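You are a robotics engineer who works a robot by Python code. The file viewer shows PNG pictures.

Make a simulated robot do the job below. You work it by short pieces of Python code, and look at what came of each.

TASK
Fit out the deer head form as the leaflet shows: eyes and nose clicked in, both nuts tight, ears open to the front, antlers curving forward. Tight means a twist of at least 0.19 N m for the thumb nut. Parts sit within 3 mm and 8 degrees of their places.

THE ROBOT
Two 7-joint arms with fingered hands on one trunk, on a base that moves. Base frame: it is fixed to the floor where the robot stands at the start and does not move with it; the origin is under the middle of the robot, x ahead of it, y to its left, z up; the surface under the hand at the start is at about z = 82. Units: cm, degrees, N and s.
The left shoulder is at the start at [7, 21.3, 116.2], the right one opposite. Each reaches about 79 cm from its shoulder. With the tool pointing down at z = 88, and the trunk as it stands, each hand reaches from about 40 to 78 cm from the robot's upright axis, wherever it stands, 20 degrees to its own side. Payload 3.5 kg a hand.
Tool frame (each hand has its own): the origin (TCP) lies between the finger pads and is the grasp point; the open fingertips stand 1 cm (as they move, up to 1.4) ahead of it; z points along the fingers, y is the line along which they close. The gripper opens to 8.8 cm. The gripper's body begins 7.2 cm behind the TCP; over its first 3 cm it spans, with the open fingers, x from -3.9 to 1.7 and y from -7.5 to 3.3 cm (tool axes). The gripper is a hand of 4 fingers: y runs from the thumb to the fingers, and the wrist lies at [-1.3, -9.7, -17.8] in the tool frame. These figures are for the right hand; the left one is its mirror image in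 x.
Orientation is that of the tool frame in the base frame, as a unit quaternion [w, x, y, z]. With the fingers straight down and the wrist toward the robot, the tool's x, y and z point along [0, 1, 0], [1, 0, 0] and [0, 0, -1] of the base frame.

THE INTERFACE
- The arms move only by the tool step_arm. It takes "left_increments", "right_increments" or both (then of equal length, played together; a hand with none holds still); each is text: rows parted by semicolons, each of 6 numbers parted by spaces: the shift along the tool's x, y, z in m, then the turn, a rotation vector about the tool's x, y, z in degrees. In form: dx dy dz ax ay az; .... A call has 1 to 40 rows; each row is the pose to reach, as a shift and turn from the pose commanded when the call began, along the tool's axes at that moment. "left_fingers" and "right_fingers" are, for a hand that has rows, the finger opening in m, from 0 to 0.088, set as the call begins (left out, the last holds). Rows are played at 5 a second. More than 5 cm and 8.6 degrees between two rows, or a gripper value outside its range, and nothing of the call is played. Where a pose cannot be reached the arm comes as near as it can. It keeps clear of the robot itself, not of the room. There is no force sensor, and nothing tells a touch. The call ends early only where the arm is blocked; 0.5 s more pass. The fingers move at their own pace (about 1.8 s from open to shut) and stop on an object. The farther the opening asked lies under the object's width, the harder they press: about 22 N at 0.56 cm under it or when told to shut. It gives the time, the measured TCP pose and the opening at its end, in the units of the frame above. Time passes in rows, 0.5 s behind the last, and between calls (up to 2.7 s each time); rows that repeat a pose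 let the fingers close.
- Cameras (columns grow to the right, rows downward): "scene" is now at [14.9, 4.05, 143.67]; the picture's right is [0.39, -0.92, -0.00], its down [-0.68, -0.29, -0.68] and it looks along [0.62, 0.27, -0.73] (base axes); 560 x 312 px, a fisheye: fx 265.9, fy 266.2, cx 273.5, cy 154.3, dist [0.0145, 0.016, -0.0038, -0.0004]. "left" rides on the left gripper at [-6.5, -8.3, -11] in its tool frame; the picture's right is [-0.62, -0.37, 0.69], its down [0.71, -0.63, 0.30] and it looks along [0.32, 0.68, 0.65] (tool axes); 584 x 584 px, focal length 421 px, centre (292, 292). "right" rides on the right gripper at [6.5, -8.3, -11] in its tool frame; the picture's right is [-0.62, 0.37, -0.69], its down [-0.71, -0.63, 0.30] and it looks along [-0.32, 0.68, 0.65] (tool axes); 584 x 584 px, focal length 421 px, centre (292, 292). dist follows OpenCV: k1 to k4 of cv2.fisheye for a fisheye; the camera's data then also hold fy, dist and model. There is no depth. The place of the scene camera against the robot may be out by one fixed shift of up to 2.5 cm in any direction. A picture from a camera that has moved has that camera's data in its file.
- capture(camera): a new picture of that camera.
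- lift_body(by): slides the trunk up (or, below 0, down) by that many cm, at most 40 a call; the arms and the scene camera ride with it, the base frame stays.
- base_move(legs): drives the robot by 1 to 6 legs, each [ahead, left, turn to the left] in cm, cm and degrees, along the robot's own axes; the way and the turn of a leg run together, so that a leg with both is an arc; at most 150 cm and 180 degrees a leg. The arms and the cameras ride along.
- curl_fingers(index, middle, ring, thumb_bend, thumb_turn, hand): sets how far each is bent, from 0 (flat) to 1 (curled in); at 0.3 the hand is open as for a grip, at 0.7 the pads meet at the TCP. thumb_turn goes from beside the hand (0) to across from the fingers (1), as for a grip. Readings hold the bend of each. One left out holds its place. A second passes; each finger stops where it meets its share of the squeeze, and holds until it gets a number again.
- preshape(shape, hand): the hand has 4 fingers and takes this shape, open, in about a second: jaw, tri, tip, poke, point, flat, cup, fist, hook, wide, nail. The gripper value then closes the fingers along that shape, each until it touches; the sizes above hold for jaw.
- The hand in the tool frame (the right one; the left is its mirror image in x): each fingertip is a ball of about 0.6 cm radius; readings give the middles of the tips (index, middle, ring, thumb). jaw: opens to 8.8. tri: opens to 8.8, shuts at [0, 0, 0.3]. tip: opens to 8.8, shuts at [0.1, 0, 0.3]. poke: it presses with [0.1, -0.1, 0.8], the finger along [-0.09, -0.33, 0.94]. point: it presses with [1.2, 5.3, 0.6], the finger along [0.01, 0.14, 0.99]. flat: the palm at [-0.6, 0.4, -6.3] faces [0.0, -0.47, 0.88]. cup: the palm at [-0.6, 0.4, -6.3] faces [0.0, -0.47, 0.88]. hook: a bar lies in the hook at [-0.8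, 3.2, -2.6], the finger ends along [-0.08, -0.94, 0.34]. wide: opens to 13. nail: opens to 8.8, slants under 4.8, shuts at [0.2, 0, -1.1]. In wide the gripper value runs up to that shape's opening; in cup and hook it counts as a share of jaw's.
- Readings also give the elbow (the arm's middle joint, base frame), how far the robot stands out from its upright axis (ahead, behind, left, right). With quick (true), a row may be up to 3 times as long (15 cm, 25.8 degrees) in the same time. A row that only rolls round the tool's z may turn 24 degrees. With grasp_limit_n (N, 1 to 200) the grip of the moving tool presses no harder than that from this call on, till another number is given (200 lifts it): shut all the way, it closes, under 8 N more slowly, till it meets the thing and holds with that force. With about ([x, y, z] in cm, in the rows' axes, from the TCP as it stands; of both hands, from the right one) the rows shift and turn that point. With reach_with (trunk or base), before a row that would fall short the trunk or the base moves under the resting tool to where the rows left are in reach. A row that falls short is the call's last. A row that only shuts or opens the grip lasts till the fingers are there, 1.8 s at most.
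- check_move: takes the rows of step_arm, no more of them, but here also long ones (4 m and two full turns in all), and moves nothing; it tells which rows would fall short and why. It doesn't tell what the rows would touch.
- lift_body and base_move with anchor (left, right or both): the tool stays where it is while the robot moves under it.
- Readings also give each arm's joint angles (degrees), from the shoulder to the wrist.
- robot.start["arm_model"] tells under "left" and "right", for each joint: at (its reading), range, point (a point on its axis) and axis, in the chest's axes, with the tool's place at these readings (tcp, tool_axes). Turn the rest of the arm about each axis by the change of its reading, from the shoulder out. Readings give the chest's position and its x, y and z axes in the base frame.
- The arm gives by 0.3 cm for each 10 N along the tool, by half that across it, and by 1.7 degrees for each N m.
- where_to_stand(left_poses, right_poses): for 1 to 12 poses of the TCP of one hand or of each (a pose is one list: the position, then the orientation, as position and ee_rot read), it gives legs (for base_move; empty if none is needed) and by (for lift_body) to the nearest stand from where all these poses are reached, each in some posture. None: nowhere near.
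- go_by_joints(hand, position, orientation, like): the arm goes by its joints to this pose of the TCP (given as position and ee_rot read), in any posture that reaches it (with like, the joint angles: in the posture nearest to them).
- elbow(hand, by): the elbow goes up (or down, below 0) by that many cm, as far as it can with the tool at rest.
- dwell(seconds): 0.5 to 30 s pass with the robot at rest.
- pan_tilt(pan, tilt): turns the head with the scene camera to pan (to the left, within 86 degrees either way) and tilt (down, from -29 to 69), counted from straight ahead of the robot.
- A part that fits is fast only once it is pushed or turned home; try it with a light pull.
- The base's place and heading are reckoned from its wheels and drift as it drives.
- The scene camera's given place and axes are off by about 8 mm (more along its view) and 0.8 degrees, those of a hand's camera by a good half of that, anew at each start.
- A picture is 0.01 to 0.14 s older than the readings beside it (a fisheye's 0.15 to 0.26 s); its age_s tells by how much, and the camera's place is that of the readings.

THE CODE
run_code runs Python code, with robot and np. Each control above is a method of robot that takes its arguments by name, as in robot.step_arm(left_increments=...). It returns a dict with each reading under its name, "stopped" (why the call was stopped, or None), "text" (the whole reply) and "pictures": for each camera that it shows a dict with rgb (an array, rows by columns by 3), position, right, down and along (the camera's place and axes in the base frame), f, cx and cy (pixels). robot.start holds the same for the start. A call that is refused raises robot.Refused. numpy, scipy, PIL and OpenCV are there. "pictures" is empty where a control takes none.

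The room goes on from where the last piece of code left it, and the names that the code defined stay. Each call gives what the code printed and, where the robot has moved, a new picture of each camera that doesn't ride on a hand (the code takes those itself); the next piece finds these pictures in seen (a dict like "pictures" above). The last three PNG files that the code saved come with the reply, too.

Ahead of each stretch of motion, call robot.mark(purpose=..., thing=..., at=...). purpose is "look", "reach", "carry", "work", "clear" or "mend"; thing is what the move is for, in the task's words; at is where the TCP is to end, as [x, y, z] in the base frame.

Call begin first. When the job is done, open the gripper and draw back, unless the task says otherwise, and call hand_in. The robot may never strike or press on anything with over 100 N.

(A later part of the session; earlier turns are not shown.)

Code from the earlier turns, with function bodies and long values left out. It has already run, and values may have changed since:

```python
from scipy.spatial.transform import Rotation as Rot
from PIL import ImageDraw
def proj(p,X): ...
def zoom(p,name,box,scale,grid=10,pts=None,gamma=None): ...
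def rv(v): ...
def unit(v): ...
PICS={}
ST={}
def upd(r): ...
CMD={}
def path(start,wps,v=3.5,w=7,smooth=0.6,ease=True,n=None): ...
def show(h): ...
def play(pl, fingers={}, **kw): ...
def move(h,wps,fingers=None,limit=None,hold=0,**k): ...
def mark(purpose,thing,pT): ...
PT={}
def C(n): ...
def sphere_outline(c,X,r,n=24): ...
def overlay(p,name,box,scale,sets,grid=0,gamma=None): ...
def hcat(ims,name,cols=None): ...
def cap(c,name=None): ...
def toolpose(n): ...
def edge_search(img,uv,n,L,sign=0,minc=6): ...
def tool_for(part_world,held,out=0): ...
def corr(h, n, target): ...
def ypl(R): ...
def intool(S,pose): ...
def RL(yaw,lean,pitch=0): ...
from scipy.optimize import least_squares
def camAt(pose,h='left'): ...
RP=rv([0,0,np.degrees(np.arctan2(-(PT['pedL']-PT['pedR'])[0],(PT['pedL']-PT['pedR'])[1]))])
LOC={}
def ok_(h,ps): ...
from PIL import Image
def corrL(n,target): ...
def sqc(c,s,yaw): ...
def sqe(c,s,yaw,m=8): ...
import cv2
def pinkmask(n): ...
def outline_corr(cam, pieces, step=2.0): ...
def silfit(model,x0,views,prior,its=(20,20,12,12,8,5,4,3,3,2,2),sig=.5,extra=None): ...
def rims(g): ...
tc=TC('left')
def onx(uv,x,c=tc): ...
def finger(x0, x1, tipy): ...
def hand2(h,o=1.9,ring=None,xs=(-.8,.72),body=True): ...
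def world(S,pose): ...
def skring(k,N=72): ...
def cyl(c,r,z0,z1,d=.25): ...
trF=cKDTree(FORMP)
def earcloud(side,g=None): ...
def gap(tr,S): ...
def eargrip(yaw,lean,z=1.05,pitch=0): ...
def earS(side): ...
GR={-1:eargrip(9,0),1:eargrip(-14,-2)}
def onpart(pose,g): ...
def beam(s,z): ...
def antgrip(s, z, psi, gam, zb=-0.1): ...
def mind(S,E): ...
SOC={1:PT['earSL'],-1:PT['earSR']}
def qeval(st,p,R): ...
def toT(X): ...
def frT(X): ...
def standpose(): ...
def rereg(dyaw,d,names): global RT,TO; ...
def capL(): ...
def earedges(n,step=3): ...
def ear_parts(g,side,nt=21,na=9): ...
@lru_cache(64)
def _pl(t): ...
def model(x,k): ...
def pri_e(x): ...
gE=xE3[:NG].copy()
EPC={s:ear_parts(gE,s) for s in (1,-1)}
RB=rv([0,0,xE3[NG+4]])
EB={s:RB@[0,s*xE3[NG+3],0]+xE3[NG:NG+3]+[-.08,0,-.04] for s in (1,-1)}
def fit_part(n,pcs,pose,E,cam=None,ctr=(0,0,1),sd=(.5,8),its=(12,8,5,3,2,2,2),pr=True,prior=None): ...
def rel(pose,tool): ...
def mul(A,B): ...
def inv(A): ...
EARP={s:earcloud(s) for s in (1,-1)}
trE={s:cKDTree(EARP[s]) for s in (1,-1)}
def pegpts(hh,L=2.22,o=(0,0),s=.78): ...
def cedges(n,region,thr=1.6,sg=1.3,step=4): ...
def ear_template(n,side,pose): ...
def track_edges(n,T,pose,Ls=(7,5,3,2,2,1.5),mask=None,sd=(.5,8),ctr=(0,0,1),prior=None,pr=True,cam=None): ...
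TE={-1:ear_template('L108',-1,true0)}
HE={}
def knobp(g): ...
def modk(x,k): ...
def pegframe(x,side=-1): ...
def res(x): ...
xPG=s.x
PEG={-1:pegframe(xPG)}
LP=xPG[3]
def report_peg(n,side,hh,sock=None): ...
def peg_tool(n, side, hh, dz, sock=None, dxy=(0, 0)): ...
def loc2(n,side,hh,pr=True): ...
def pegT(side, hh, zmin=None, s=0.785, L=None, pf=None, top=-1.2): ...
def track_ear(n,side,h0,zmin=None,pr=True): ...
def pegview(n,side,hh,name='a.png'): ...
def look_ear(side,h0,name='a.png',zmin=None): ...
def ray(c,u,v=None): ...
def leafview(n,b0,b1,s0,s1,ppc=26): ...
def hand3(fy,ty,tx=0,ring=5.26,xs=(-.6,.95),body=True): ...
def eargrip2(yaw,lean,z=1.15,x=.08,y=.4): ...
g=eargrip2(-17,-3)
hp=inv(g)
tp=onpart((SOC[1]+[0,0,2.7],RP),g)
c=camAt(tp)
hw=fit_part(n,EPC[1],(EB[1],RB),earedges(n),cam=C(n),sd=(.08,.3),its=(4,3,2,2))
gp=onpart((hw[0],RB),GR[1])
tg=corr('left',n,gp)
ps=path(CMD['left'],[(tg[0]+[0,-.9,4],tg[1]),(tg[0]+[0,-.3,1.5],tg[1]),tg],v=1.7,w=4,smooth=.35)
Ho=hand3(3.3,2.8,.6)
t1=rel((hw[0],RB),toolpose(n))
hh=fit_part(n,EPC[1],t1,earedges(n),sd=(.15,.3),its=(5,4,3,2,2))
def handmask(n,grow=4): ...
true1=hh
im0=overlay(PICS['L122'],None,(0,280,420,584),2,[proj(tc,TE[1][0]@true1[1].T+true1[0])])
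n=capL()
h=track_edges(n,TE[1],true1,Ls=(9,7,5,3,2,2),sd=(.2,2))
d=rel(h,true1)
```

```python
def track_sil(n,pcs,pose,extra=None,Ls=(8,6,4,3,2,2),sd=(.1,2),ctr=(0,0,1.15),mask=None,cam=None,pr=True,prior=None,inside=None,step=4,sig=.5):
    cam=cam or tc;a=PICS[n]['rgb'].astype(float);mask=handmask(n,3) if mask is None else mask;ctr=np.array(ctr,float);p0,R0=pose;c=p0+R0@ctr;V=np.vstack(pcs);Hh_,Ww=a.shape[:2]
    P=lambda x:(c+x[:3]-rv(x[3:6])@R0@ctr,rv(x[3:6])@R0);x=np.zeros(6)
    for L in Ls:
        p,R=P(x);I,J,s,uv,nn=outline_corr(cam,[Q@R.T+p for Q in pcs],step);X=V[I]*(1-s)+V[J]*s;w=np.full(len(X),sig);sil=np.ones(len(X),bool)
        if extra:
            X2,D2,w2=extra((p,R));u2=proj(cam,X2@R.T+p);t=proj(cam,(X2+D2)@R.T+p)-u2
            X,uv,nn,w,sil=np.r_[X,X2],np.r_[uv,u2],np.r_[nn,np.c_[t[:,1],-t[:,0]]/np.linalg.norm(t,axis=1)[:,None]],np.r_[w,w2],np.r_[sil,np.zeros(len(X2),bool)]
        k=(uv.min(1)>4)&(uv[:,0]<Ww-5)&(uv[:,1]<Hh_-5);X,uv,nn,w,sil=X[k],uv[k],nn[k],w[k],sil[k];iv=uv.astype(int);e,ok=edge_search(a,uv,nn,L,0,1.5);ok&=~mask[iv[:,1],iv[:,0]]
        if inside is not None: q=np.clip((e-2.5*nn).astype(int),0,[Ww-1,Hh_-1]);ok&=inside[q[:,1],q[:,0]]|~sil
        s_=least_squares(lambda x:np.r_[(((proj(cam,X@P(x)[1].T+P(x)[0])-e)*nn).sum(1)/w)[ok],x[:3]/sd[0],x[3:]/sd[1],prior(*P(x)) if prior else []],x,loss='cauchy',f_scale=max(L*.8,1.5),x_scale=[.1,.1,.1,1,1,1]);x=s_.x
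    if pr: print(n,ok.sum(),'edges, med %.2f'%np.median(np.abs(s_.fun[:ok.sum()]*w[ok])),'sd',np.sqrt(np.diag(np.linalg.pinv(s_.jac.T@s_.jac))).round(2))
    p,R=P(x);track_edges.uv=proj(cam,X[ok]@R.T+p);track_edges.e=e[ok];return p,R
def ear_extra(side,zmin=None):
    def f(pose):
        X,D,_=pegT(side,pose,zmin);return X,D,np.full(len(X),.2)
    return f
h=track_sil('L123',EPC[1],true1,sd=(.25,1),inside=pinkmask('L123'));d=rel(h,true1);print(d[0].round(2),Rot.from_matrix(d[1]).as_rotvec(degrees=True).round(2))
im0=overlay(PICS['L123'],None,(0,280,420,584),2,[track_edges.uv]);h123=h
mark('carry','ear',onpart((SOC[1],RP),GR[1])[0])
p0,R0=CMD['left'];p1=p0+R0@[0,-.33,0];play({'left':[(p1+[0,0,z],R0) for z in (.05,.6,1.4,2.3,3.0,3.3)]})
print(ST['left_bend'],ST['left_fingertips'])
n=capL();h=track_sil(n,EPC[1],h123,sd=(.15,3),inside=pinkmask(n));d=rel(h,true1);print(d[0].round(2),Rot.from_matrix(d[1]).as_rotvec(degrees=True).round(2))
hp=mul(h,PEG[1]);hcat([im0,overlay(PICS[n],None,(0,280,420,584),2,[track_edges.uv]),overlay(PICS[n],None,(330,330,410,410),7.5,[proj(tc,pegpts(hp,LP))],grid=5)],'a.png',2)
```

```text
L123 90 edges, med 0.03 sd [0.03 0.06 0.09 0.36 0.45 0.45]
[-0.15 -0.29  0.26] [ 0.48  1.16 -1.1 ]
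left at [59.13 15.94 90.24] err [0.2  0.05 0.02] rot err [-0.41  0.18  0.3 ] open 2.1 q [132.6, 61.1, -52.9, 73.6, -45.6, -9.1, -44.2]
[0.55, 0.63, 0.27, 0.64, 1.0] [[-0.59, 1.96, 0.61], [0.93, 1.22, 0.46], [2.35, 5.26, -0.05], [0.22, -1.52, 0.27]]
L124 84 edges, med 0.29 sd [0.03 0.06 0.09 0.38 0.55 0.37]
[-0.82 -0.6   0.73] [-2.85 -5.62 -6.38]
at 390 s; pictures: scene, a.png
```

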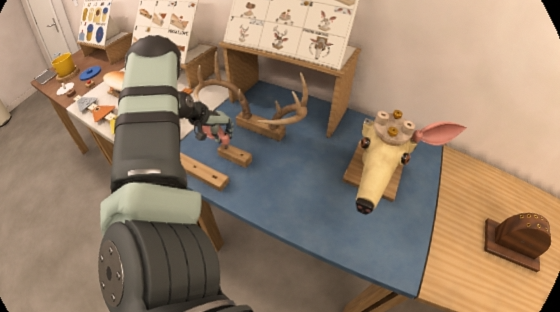

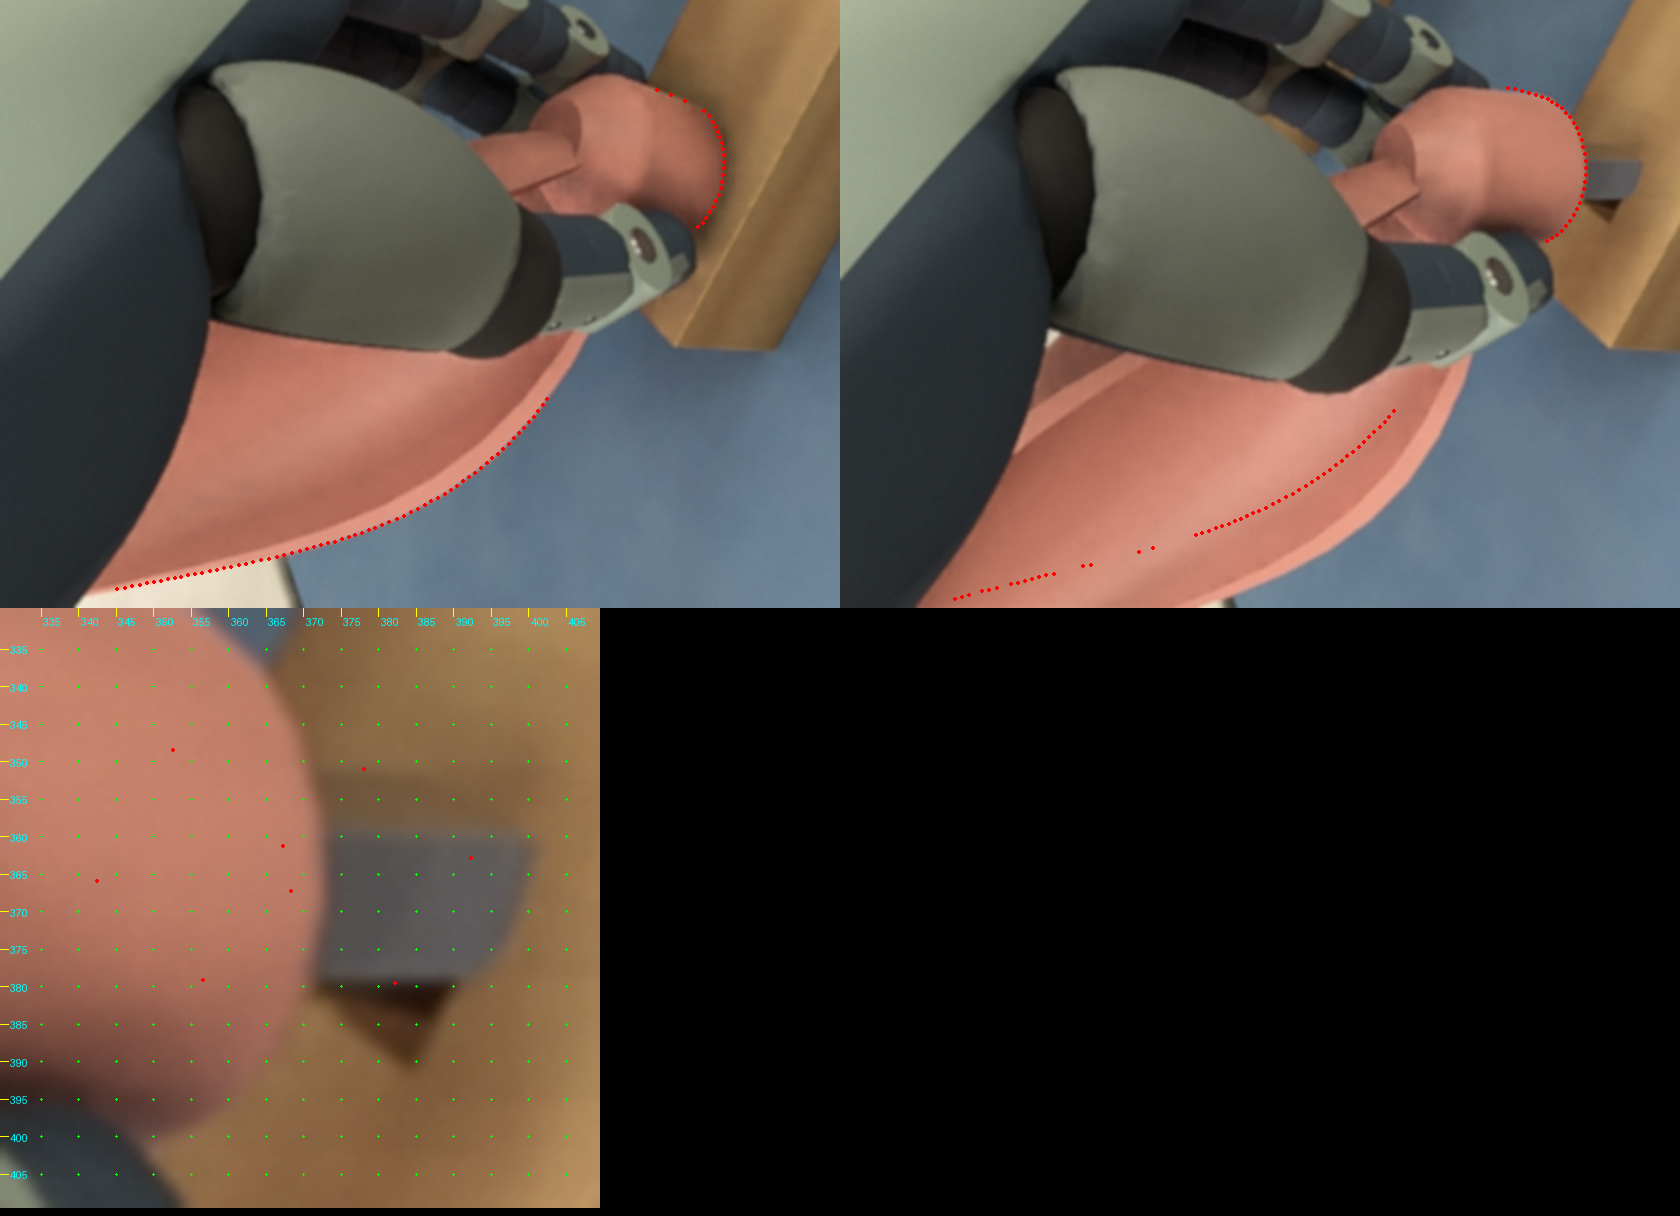

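```python
cap('scene','S40');n='L124';E=earedges(n,3);best=[]
def rotin(h,v,c=(0,0,1.15)): c=np.array(c);Rr=rv(v);return mul(h,(c-Rr@c,Rr))
for v in ([0,0,0],[-10,0,0],[0,-10,0],[0,0,15],[-10,-10,10],[0,-15,15],[-15,-5,0]):
    hh=fit_part(n,EPC[1],rotin(true1,v),E,sd=(.3,15),its=(40,25,15,8,5,3,2,2),pr=False);d=rel(hh,true1);print(v,silfit.info,(hh[0]+hh[1]@[0,0,1.15]).round(2),Rot.from_matrix(d[1]).as_rotvec(degrees=True).round(1));best.append((-silfit.info[0],silfit.info[2],len(best),hh))
hh=sorted(best)[0][3];c=C('S40');w_=mul(toolpose(n),hh);u,v=proj(c,w_[0]+[0,5,3])
hcat([overlay(PICS[n],None,(0,280,420,584),2.2,[outline_corr(tc,[P@hh[1].T+hh[0] for P in EPC[1]],4)[3],E,proj(tc,pegpts(mul(hh,PEG[1]),LP))]),overlay(PICS['S40'],None,(u-30,v-30,u+30,v+30),11,[outline_corr(c,[P@w_[1].T+w_[0] for P in EPC[1]],1.5)[3]],gamma=.8)],'a.png')
```

```text
[0, 0, 0] (78, 87, 0.26) [-0.49  0.12  0.13] [-10.    5.3   3.5]
[-10, 0, 0] (78, 87, 0.26) [-0.49  0.12  0.12] [-10.    5.2   3.5]
[0, -10, 0] (78, 87, 0.29) [-0.49  0.11  0.12] [-10.1   4.7   3.4]
[0, 0, 15] (78, 87, 0.26) [-0.47  0.15  0.18] [-9.7  5.9  3.8]
[-10, -10, 10] (78, 87, 0.28) [-0.49  0.11  0.12] [-10.    4.8   3.4]
[0, -15, 15] (78, 87, 0.29) [-0.48  0.14  0.15] [-9.9  4.8  3.6]
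[-15, -5, 0] (78, 87, 0.27) [-0.49  0.11  0.12] [-10.1   5.    3.4]
at 390 s; pictures: a.png
```

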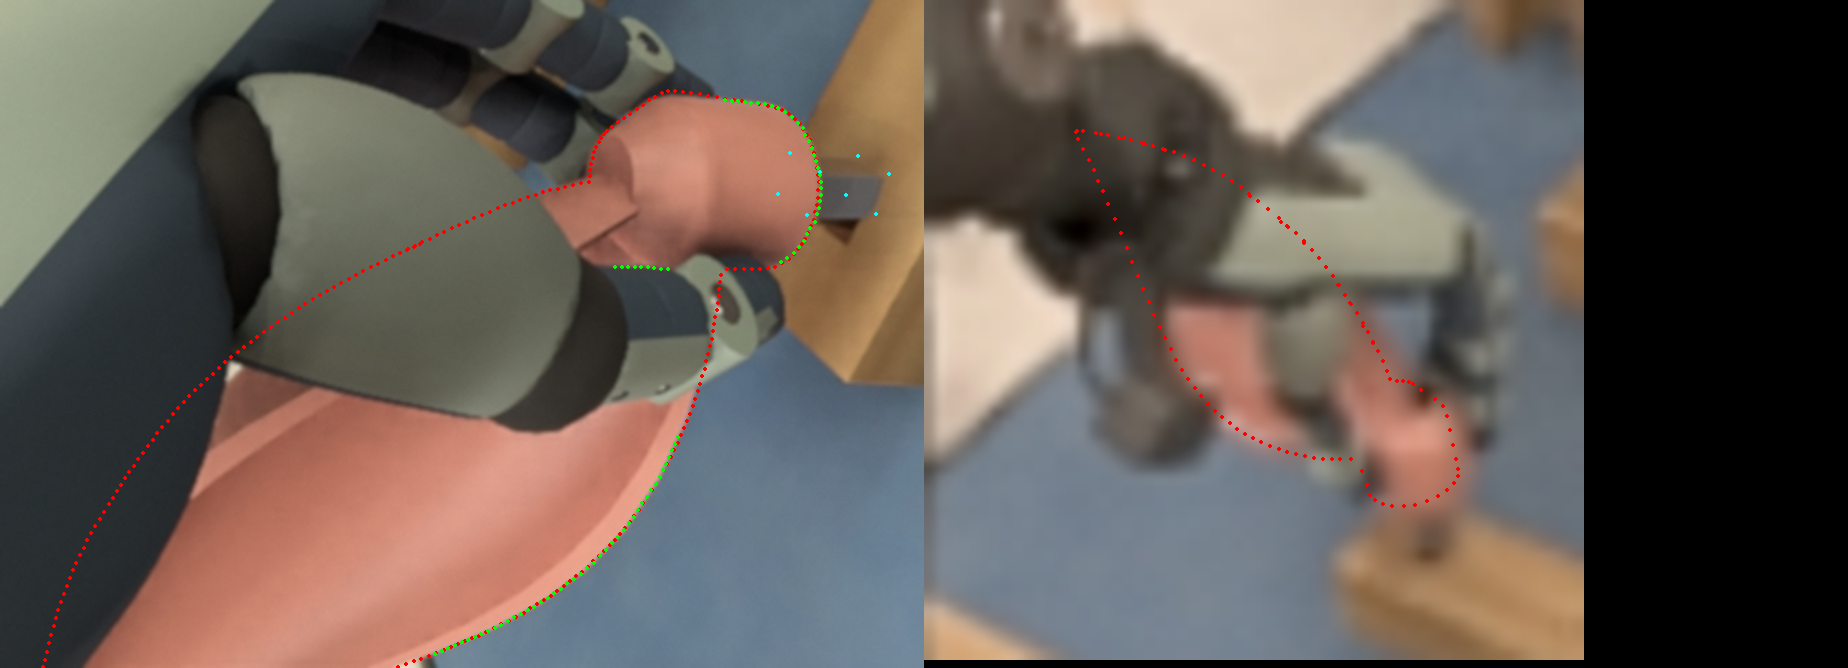

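```python
def rect_edges(c,sx,sy,yaw,m=10):
    q=np.array(c)+np.array([[1,1,0],[-1,1,0],[-1,-1,0],[1,-1,0]])*[sx/2,sy/2,0]@rv([0,0,yaw]).T;P=[];T=[]
    for k in range(4): A,B=q[k],q[(k+1)%4];P+=[A+(B-A)*f for f in np.linspace(.1,.9,m)];T+=[unit(B-A)]*m
    return np.array(P),np.array(T)
def edgefit(model,x0,views,prior,Ls=(5,3,2,2),sig=.5):
    # model(x,k) -> (cam,P,T); views: (name,mask)
    x=np.array(x0,float)
    for L in Ls:
        D=[]
        for k,(n,m) in enumerate(views):
            c,P,T=model(x,k);uv=proj(c,P);d=proj(c,P+.01*T)-uv;nn=np.c_[d[:,1],-d[:,0]]/np.linalg.norm(d,axis=1)[:,None];e,ok=edge_search(PICS[n]['rgb'].astype(float),uv,nn,L,0,2.5);iv=np.clip(uv.astype(int),0,583);ok&=~m[iv[:,1],iv[:,0]]&(uv.min(1)>4)&(uv.max(1)<579);D.append((e,nn,ok))
        def res(x): return np.r_[np.concatenate([(((proj(*model(x,k)[:2])-e)*nn).sum(1)/sig)[ok] for k,(e,nn,ok) in enumerate(D)]),prior(x)]
        s=least_squares(res,x,loss='cauchy',f_scale=max(L*.7,1.5),x_scale='jac');x=s.x
    N=sum(d[2].sum() for d in D);edgefit.info=(N,round(float(np.median(np.abs(s.fun[:N]))*sig),2));return x
def occl(n,g=5): return handmask(n)|(cv2.dilate(pinkmask(n).astype('uint8'),np.ones((g,g)))>0)
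def earblk(g):
    Rz=rv([0,0,g[3]]);a=rect_edges(g[:3],g[4],g[5],g[3],14);b=rect_edges(g[:3]+Rz@[0,-3,0],.85,.85,g[3],5);c=rect_edges(np.r_[g[:2],82.05],g[4],g[5],g[3],14);return np.vstack([a[0],b[0],c[0][14:28]]),np.vstack([a[1],b[1],c[1][14:28]])
def shifted(n,x): t,R=toolpose(n);return t+x[:3],rv(x[3:6])@R
vs=[(n,occl(n)) for n in ('L121','L122','L124')]
xb=edgefit(lambda x,k:(camAt(shifted(vs[k][0],x[6+6*k:12+6*k])),*earblk(x)),np.r_[59.8,12.55,85.15,.7,3.55,11.05,np.zeros(18)],vs,lambda x:(x[6:].reshape(-1,6)/[.07,.07,.07,.12,.12,.12]).ravel());print(xb[:6].round(2),xb[6:].reshape(-1,6).round(2),edgefit.info)
gB=xb[:6];RBk=rv([0,0,gB[3]]);HOLE=gB[:3]+RBk@[0,3,0]
def locblk(n):
    x=edgefit(lambda x,k:(camAt(shifted(n,x)),*earblk(gB)),np.zeros(6),[(n,occl(n))],lambda x:x/[.12,.12,.12,.15,.15,.15]);LOC[n]=shifted(n,x);return LOC[n]
def rep_hole(n,hh):
    w=mul(LOC[n],mul(hh,PEG[1]));print('   tip-hole',(w[0]-w[1][:,2]*LP-HOLE).round(2),'base',(w[0]-HOLE).round(2),'rot',Rot.from_matrix(RBk.T@w[1]).as_rotvec(degrees=True).round(1),'knob in tool',(hh[0]+hh[1]@[0,0,1.15]).round(2),'tool-cmd',(LOC[n][0]-CMD['left'][0]).round(2))
locblk('L122');rep_hole('L122',true1)
locblk('L124');h124=track_sil('L124',EPC[1],hh,extra=ear_extra(1),sd=(.05,2),inside=pinkmask('L124'),Ls=(4,3,2,2));rep_hole('L124',h124)
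c=camAt(LOC['L124']);hcat([overlay(PICS['L124'],None,(250,100,584,500),1.6,[proj(c,earblk(gB)[0]),track_edges.uv]),overlay(PICS['L124'],None,(340,330,420,410),8,[proj(tc,pegpts(mul(h124,PEG[1]),LP)),proj(c,sqe(HOLE,.85,gB[3],3))],gamma=.7)],'a.png')
```

```text
[59.86 12.59 85.19  0.89  3.64 11.04] [[ 0.01  0.02  0.11 -0.01 -0.01 -0.01]
 [ 0.05  0.04  0.06 -0.03 -0.02 -0.  ]
 [-0.06 -0.07 -0.05 -0.04 -0.01  0.01]] (np.int64(226), 0.02)
   tip-hole [-0.02 -0.11 -2.16] base [-0.02  0.    0.29] rot [-2.7  0.1 -0.1] knob in tool [-0.01  0.42  0.23] tool-cmd [ 0.47 -0.11 -3.37]
L124 126 edges, med 0.26 sd [0.01 0.02 0.03 0.18 0.13 0.12]
   tip-hole [-0.92 -0.92  1.25] base [-0.79 -0.43  3.65] rot [-11.5   3.6   3.7] knob in tool [-0.46  0.1   0.18] tool-cmd [ 0.19 -0.03 -0.06]
at 390 s; pictures: a.png
```

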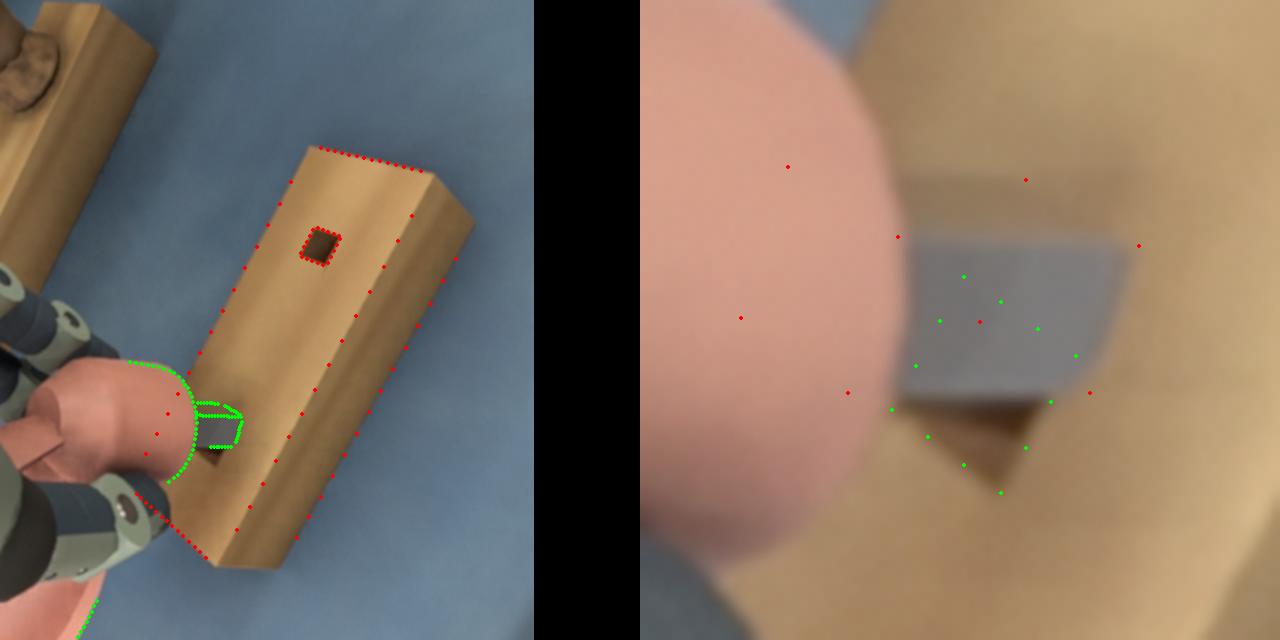

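```python
f=np.array(ST['left_fingertips']);Hs=hand3(1.6,1.52,.22)
for sag in (0,2.5):
    tp=tool_for((SOC[1]+[0,0,.27],RP@rv([-sag,0,0])),mul(h124,PEG[1]));g_=gap(trF,world(Hs,tp));print(sag,tp[0].round(2),ypl(tp[1]).round(1),round(g_[0],2),Hs[g_[1]])
print('hand-ear gap',gap(trE[1],intool(Hs,h124)))
```

```text
0 [ 78.43 -22.05 101.17] [-20.5  -0.5 -13.6] 0.61 [-0.2  -2.35 -5.7   1.65]
2.5 [ 78.43 -21.99 101.15] [-20.5   0.4 -11.2] 0.88 [-0.2  -2.35 -5.7   1.65]
hand-ear gap (np.float64(0.017590542876607107), 65)
at 390 s; pictures: none, as the robot has not moved
```

```python
mark('mend','ear',HOLE+[0,0,1.6])
tg=corrL('L124',tool_for((HOLE,RBk@rv([-1.5,0,0])),mul(h124,PEG[1]),out=LP+.3));move('left',[tg],v=.6,w=3.5)
def look2(h0,zmin=None,sd=(.06,2),name='a.png'):
    n=capL();locblk(n);hh=track_sil(n,EPC[1],h0,extra=ear_extra(1,zmin),sd=sd,inside=pinkmask(n),Ls=(7,5,4,3,2,2));d=rel(hh,h0);print('   moved',(hh[1]@[0,0,1.15]+hh[0]-h0[0]-h0[1]@[0,0,1.15]).round(2),Rot.from_matrix(d[1]).as_rotvec(degrees=True).round(1),ST['left_bend'],ST['left_fingertips'],ST['time']);rep_hole(n,hh);HE[n]=hh
    c=camAt(LOC[n]);hcat([overlay(PICS[n],None,(100,250,484,584),1.9,[proj(c,earblk(gB)[0]),track_edges.uv]),overlay(PICS[n],None,(340,330,420,410),8,[proj(tc,pegpts(mul(hh,PEG[1]),LP)),proj(c,sqe(HOLE,.85,gB[3],3))],gamma=.7)],name);return n,hh
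n,h=look2(h124)
```

```text
left at [59.83 16.17 89.31] err [ 0.16  0.02 -0.11] rot err [-0.08  0.05  0.15] open 1.68 q [128.5, 56.9, -51.5, 79.4, -42.8, 1.9, -53.3]
L125 69 edges, med 0.30 sd [0.04 0.05 0.06 0.41 0.34 0.35]
   moved [-1.17  0.13  0.06] [17.4 -5.1 11.6] [0.54, 0.61, 0.27, 0.66, 1.0] [[-0.46, 2.07, 0.64], [1.02, 1.33, 0.55], [2.35, 5.26, -0.05], [0.39, -0.95, 0.05]] 391.6
   tip-hole [-0.08  0.04  0.14] base [-0.24 -0.66  2.48] rot [16.1 -5.6 11.2] knob in tool [-1.63  0.23  0.23] tool-cmd [ 0.16 -0.02 -0.07]
at 392 s; pictures: scene, a.png
```

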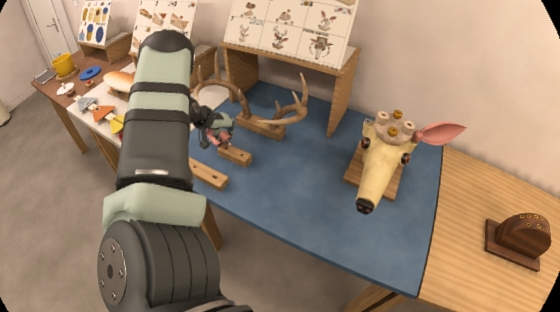

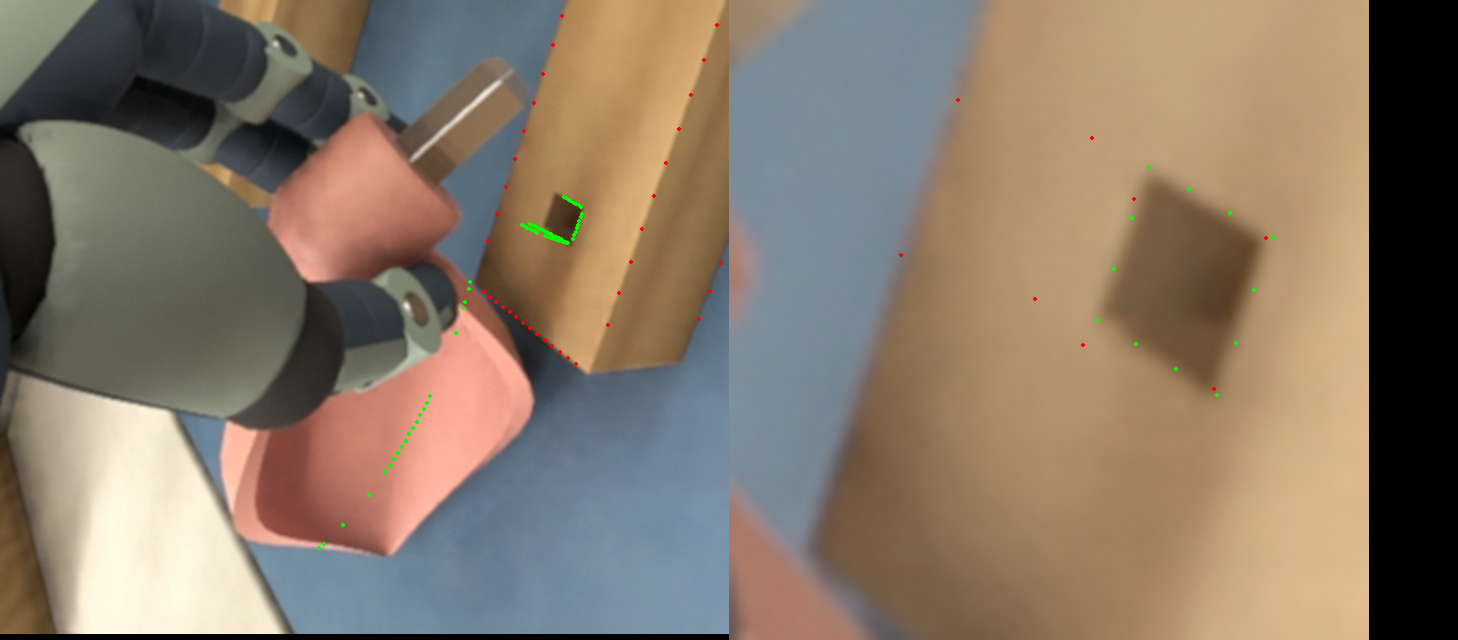

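```python
cap('scene','S41');n='L125';E=earedges(n,3);best=[]
for v in ([-50,0,0],[-60,0,10],[-70,0,0],[-60,10,10],[-60,-10,-10],[-50,10,20],[-65,15,-10]):
    hh=fit_part(n,EPC[1],rotin(true1,v),E,sd=(.3,25),its=(60,40,25,15,8,5,3,2,2),pr=False);d=rel(hh,true1);print(v,silfit.info,(hh[0]+hh[1]@[0,0,1.15]).round(2),Rot.from_matrix(d[1]).as_rotvec(degrees=True).round(1));best.append((-silfit.info[0],silfit.info[2],len(best),hh))
hh=sorted(best)[0][3];c=C('S41');w_=mul(LOC[n],hh);u,v=proj(c,w_[0]+[0,5,0]);P=EARP[1]@w_[1].T+w_[0];print('lowest',P[P[:,2].argmin()].round(2),'tip',(w_[0]+w_[1]@gE[8:11]).round(2))
hcat([overlay(PICS[n],None,(150,250,450,584),2.6,[outline_corr(tc,[P@hh[1].T+hh[0] for P in EPC[1]],4)[3],E,proj(tc,pegpts(mul(hh,PEG[1]),LP))]),overlay(PICS['S41'],None,(u-30,v-30,u+30,v+30),13,[outline_corr(c,[P@w_[1].T+w_[0] for P in EPC[1]],1.5)[3]],gamma=.8)],'a.png')
```

```text
[-50, 0, 0] (55, 107, 0.56) [-0.02  0.19  1.  ] [-59.5   8.2  -3.4]
[-60, 0, 10] (91, 107, 0.57) [-0.39 -0.09 -1.49] [-72.5  10.6  -0.5]
[-70, 0, 0] (91, 107, 0.61) [-0.39 -0.1  -1.5 ] [-72.5  10.6  -0.5]
[-60, 10, 10] (90, 107, 0.55) [-0.39 -0.09 -1.49] [-72.4  10.7  -0.5]
[-60, -10, -10] (70, 107, 0.84) [-0.28 -0.58 -0.87] [-70.6   9.6  -4.3]
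[-50, 10, 20] (71, 107, 0.67) [-0.24  0.69 -0.39] [-65.8  12.4   2.2]
[-65, 15, -10] (84, 107, 0.4) [-0.34 -0.35 -1.19] [-72.2   9.2  -2.1]
lowest [61.88 24.6  83.32] tip [62.69 27.27 83.51]
at 392 s; pictures: a.png
```

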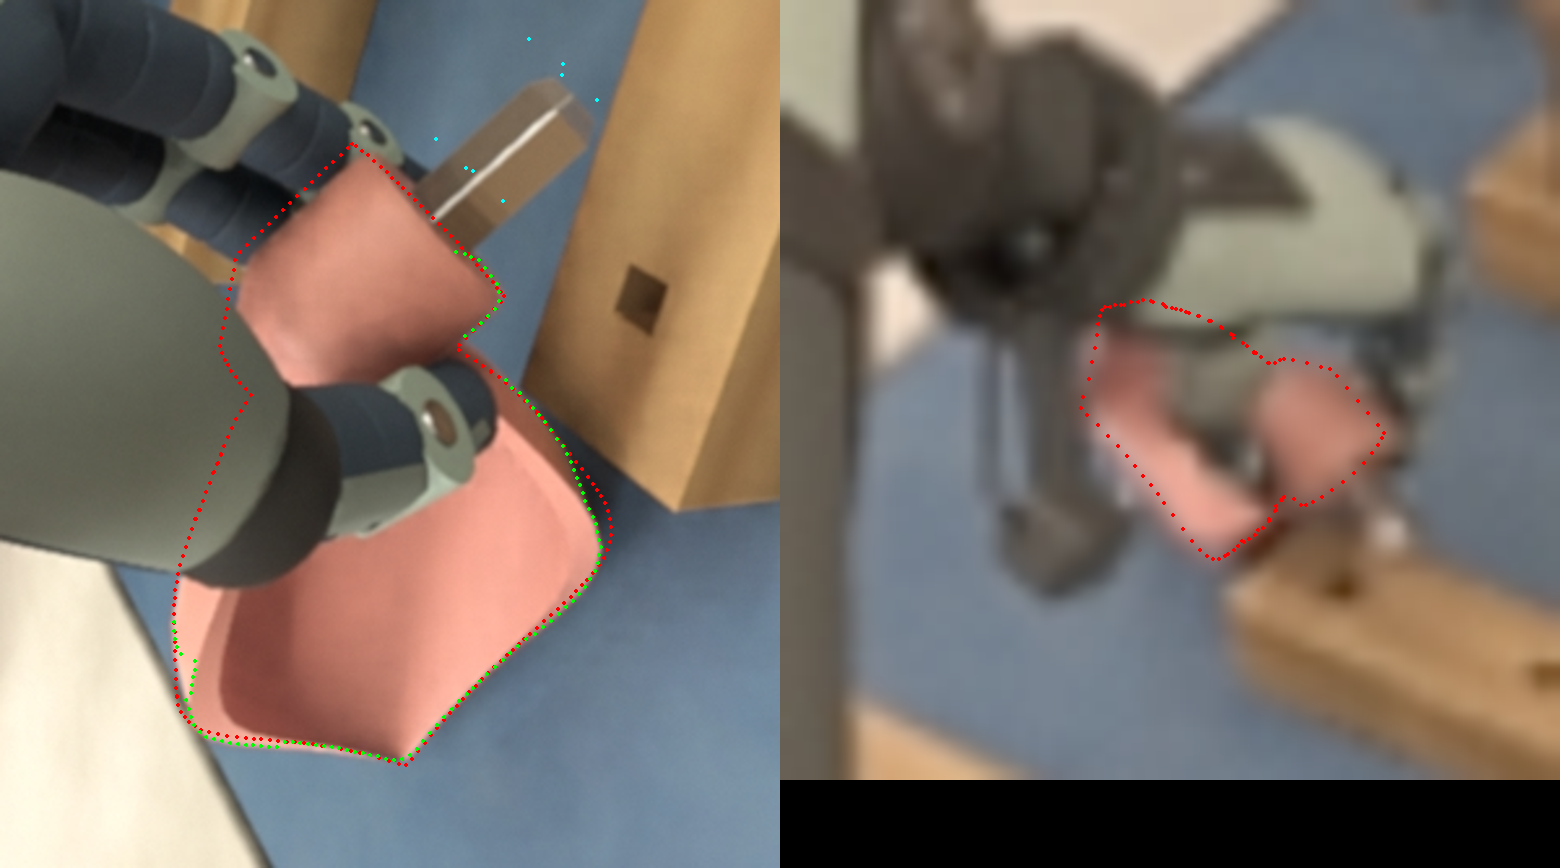

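```python
import inspect
from PIL import Image
n=capL(); print(n)
print([k for k in PICS.keys()][-8:])
Image.fromarray(PICS[n]['rgb']).resize((1168,1168),Image.LANCZOS).save('a.png')
s=robot.capture(camera='scene')
Image.fromarray(s['pictures']['scene']['rgb']).resize((1680,936),Image.LANCZOS).save('b.png')
print(s['text'][:2500])
```

```text
L126
['S39', 'L122', 'L123', 'L124', 'S40', 'L125', 'S41', 'L126']
taken
at 392 s; pictures: a.png, b.png
```

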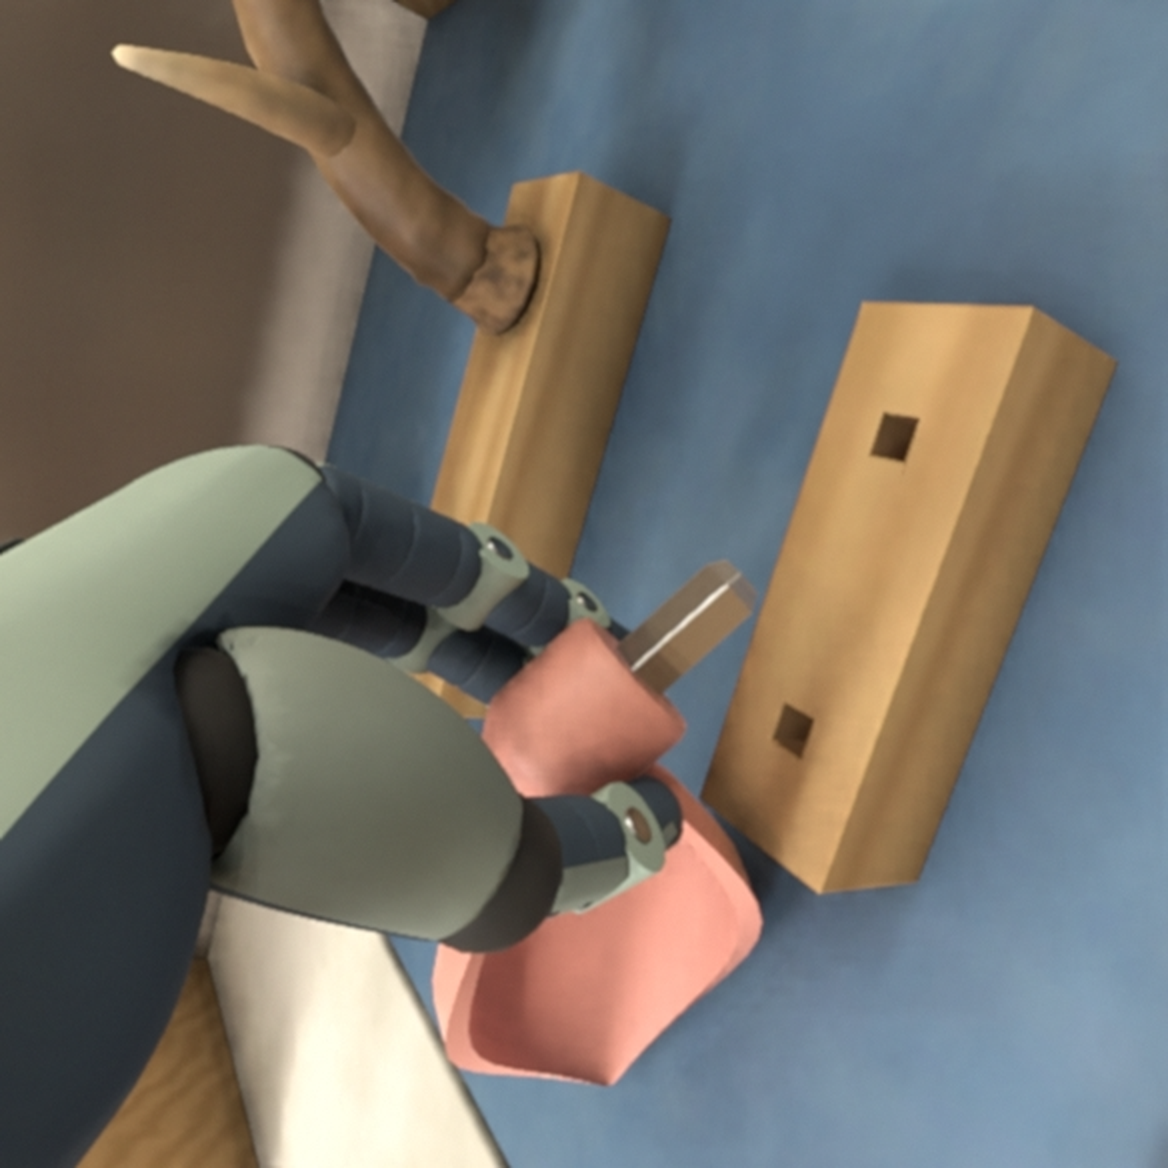

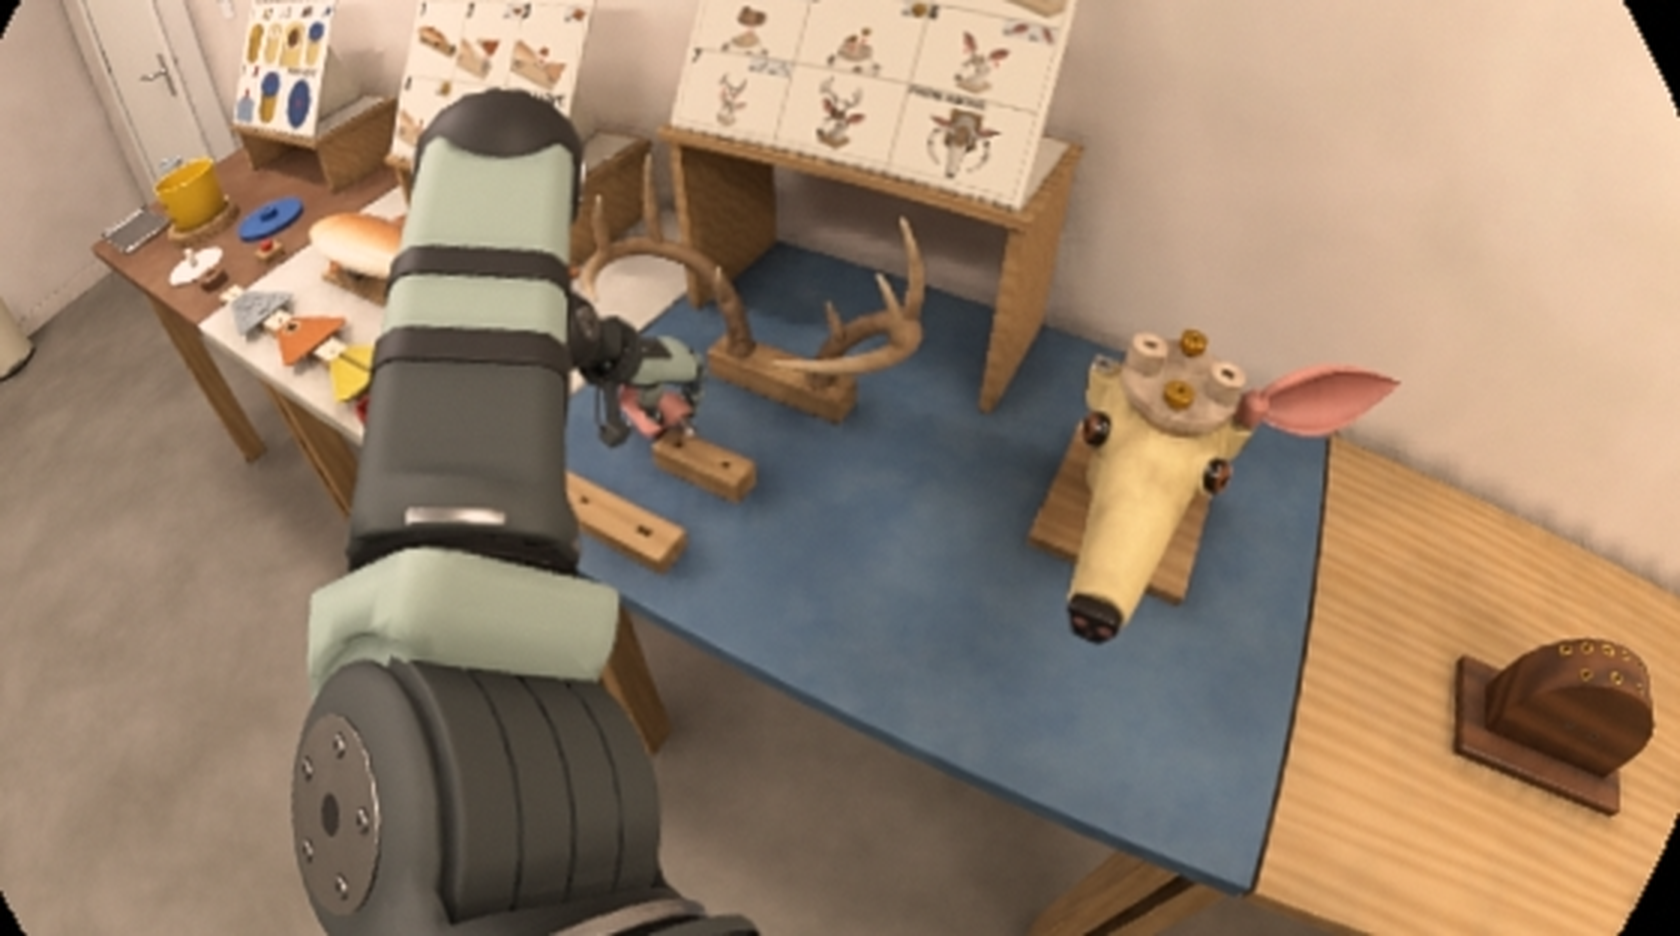

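```python
import dis
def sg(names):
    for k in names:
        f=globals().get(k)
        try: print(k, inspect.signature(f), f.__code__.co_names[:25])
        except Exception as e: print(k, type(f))
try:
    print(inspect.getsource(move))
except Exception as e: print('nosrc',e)
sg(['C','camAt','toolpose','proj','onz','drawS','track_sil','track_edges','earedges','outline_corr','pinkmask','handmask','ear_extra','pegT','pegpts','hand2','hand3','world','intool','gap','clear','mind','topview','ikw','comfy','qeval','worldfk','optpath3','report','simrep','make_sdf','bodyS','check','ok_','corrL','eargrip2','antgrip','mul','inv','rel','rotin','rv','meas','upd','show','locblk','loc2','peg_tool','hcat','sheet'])
print('hh',hh)
print('w_',w_)
print('true1',true1)
print('gE',gE)
print('PEG',PEG, LP)
print('GR',GR)
print(type(EPC[1]), len(EPC[1]), [np.shape(x) for x in EPC[1]][:20])
print(ST.keys()); print(CMD)
```

```text
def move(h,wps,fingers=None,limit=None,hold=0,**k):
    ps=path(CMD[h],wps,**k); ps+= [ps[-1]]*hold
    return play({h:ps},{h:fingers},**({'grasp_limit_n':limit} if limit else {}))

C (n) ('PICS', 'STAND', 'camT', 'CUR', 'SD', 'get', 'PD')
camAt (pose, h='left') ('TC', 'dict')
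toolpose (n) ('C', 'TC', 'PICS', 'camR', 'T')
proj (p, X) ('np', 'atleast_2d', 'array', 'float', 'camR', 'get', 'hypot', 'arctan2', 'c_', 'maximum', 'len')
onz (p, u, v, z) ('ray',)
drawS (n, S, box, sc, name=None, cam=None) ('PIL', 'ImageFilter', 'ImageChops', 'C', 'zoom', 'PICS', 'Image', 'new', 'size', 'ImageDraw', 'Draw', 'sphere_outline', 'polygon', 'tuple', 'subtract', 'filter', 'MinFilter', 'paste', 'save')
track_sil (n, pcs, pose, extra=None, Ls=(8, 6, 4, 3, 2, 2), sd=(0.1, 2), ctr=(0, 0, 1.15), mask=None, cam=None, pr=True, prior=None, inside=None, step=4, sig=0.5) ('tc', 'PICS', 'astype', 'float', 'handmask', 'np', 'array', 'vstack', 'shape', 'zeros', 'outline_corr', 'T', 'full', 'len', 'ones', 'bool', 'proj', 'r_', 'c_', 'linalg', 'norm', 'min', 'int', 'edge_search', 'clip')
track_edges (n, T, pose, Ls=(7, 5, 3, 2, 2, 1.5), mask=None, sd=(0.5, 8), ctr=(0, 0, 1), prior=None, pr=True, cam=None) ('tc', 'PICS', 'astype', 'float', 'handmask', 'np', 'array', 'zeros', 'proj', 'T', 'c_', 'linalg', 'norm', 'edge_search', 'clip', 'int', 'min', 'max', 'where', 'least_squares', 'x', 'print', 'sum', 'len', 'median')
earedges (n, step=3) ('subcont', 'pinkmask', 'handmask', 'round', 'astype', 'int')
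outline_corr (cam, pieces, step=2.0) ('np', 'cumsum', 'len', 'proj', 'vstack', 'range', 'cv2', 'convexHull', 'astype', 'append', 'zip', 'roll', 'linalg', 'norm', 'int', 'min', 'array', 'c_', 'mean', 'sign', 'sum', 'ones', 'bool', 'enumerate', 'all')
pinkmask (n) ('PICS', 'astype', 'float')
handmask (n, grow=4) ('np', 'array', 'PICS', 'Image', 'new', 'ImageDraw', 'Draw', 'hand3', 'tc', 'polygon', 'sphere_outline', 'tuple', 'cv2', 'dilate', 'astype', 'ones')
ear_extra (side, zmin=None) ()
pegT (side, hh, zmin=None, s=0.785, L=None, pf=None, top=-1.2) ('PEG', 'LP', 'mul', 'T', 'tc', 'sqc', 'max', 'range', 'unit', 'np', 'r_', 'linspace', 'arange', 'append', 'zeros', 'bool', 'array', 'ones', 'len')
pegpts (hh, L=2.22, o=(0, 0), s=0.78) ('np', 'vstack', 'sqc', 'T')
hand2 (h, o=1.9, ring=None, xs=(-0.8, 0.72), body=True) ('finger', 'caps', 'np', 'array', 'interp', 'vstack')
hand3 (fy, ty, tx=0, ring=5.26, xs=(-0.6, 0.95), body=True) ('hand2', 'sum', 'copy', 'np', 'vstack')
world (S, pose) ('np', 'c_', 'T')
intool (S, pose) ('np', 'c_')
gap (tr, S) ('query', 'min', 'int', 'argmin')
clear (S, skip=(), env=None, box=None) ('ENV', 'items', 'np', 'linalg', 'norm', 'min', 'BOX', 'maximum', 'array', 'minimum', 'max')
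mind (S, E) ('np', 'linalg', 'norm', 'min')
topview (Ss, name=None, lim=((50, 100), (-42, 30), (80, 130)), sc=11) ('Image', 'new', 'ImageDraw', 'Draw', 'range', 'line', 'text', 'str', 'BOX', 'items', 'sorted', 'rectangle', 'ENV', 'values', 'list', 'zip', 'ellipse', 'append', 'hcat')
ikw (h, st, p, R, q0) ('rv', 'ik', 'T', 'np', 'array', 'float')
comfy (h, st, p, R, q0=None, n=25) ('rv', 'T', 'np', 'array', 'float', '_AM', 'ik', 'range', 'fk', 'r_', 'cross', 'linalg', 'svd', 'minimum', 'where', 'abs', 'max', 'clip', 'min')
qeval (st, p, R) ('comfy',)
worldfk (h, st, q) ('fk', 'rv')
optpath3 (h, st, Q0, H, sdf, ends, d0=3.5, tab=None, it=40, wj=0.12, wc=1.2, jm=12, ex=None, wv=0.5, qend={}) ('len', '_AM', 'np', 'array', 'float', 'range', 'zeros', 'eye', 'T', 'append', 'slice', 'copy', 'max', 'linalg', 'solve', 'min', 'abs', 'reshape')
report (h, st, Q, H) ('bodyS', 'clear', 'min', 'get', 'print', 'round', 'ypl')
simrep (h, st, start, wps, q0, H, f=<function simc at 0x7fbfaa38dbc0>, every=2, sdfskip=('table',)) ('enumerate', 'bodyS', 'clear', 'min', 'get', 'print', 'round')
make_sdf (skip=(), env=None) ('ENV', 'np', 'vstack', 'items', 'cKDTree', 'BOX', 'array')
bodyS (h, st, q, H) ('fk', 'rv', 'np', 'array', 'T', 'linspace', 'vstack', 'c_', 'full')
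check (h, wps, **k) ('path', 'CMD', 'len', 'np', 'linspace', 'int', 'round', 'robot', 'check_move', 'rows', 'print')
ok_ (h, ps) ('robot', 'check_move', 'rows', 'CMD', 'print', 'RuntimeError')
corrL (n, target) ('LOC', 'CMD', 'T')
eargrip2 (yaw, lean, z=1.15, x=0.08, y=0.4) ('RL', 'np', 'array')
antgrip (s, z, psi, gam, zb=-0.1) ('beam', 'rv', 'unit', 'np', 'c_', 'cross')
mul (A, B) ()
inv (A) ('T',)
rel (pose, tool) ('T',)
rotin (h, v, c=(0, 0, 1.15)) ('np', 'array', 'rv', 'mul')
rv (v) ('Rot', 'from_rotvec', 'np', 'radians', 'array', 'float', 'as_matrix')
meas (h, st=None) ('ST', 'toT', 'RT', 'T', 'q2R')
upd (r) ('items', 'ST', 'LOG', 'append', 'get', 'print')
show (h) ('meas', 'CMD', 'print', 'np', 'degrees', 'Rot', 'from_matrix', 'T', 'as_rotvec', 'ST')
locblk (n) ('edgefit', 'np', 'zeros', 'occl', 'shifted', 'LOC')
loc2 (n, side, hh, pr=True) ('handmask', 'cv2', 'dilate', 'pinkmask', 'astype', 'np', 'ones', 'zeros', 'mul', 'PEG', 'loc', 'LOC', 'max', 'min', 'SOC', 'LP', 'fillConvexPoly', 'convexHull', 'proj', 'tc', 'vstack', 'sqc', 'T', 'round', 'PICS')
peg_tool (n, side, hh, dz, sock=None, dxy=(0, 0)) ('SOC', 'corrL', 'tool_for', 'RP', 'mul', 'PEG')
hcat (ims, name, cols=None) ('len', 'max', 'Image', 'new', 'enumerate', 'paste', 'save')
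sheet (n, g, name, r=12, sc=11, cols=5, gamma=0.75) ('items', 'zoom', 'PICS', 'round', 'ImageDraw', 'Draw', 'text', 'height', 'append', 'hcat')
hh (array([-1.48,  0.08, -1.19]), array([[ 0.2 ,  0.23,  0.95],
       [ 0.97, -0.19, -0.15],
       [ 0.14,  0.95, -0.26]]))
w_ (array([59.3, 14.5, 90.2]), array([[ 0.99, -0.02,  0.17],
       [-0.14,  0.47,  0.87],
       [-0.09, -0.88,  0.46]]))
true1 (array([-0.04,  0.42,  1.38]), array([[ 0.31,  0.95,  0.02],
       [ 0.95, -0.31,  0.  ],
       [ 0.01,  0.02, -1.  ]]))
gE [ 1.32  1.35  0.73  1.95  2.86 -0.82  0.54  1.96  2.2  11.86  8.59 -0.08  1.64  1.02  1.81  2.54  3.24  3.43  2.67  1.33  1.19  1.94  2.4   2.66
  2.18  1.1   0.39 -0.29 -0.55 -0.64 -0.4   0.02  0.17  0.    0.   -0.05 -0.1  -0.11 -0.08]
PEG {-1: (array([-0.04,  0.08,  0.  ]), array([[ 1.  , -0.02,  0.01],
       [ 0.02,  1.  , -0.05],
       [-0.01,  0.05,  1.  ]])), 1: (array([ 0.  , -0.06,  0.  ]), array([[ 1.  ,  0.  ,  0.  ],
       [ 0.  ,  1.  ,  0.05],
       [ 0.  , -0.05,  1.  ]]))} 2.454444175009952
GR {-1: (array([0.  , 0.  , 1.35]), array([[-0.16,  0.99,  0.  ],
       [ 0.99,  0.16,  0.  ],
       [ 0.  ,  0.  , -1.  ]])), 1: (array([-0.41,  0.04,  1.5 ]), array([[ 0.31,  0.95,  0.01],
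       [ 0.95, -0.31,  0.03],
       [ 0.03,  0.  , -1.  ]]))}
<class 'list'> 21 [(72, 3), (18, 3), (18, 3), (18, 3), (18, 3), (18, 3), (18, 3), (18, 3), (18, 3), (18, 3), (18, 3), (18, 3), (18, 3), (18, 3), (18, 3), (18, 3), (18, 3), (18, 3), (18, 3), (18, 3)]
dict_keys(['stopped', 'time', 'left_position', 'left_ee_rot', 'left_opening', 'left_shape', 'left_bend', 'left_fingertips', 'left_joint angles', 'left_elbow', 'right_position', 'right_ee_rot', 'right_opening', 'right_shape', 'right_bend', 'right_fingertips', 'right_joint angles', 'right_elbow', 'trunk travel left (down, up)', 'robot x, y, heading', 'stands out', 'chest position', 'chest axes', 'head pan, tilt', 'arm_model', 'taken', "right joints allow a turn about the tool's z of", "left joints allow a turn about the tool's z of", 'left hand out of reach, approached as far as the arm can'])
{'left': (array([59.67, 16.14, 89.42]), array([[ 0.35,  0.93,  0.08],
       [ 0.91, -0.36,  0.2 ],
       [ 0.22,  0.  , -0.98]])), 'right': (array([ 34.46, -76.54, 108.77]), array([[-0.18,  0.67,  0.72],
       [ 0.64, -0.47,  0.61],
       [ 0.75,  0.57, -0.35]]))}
at 392 s; pictures: none, as the robot has not moved
```

```python
n='L126'
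zoom(PICS[n],'a.png',(230,260,400,430),7,10,gamma=.75)
E=earedges(n)
o=outline_corr(tc,[Q@hh[1].T+hh[0] for Q in EPC[1]],4)[3]
hp=mul(hh,PEG[1])
pg=proj(tc,np.vstack([sqc([0,0,z],.785,0) for z in np.linspace(-LP,0,15)])@hp[1].T+hp[0])
overlay(PICS[n],'b.png',(180,250,420,570),4,[E,o,pg],gamma=.8)
zoom(PICS['L124'],'c.png',(150,230,450,584),3.4,0,gamma=.8)
```

```text
at 392 s; pictures: a.png, b.png, c.png
```

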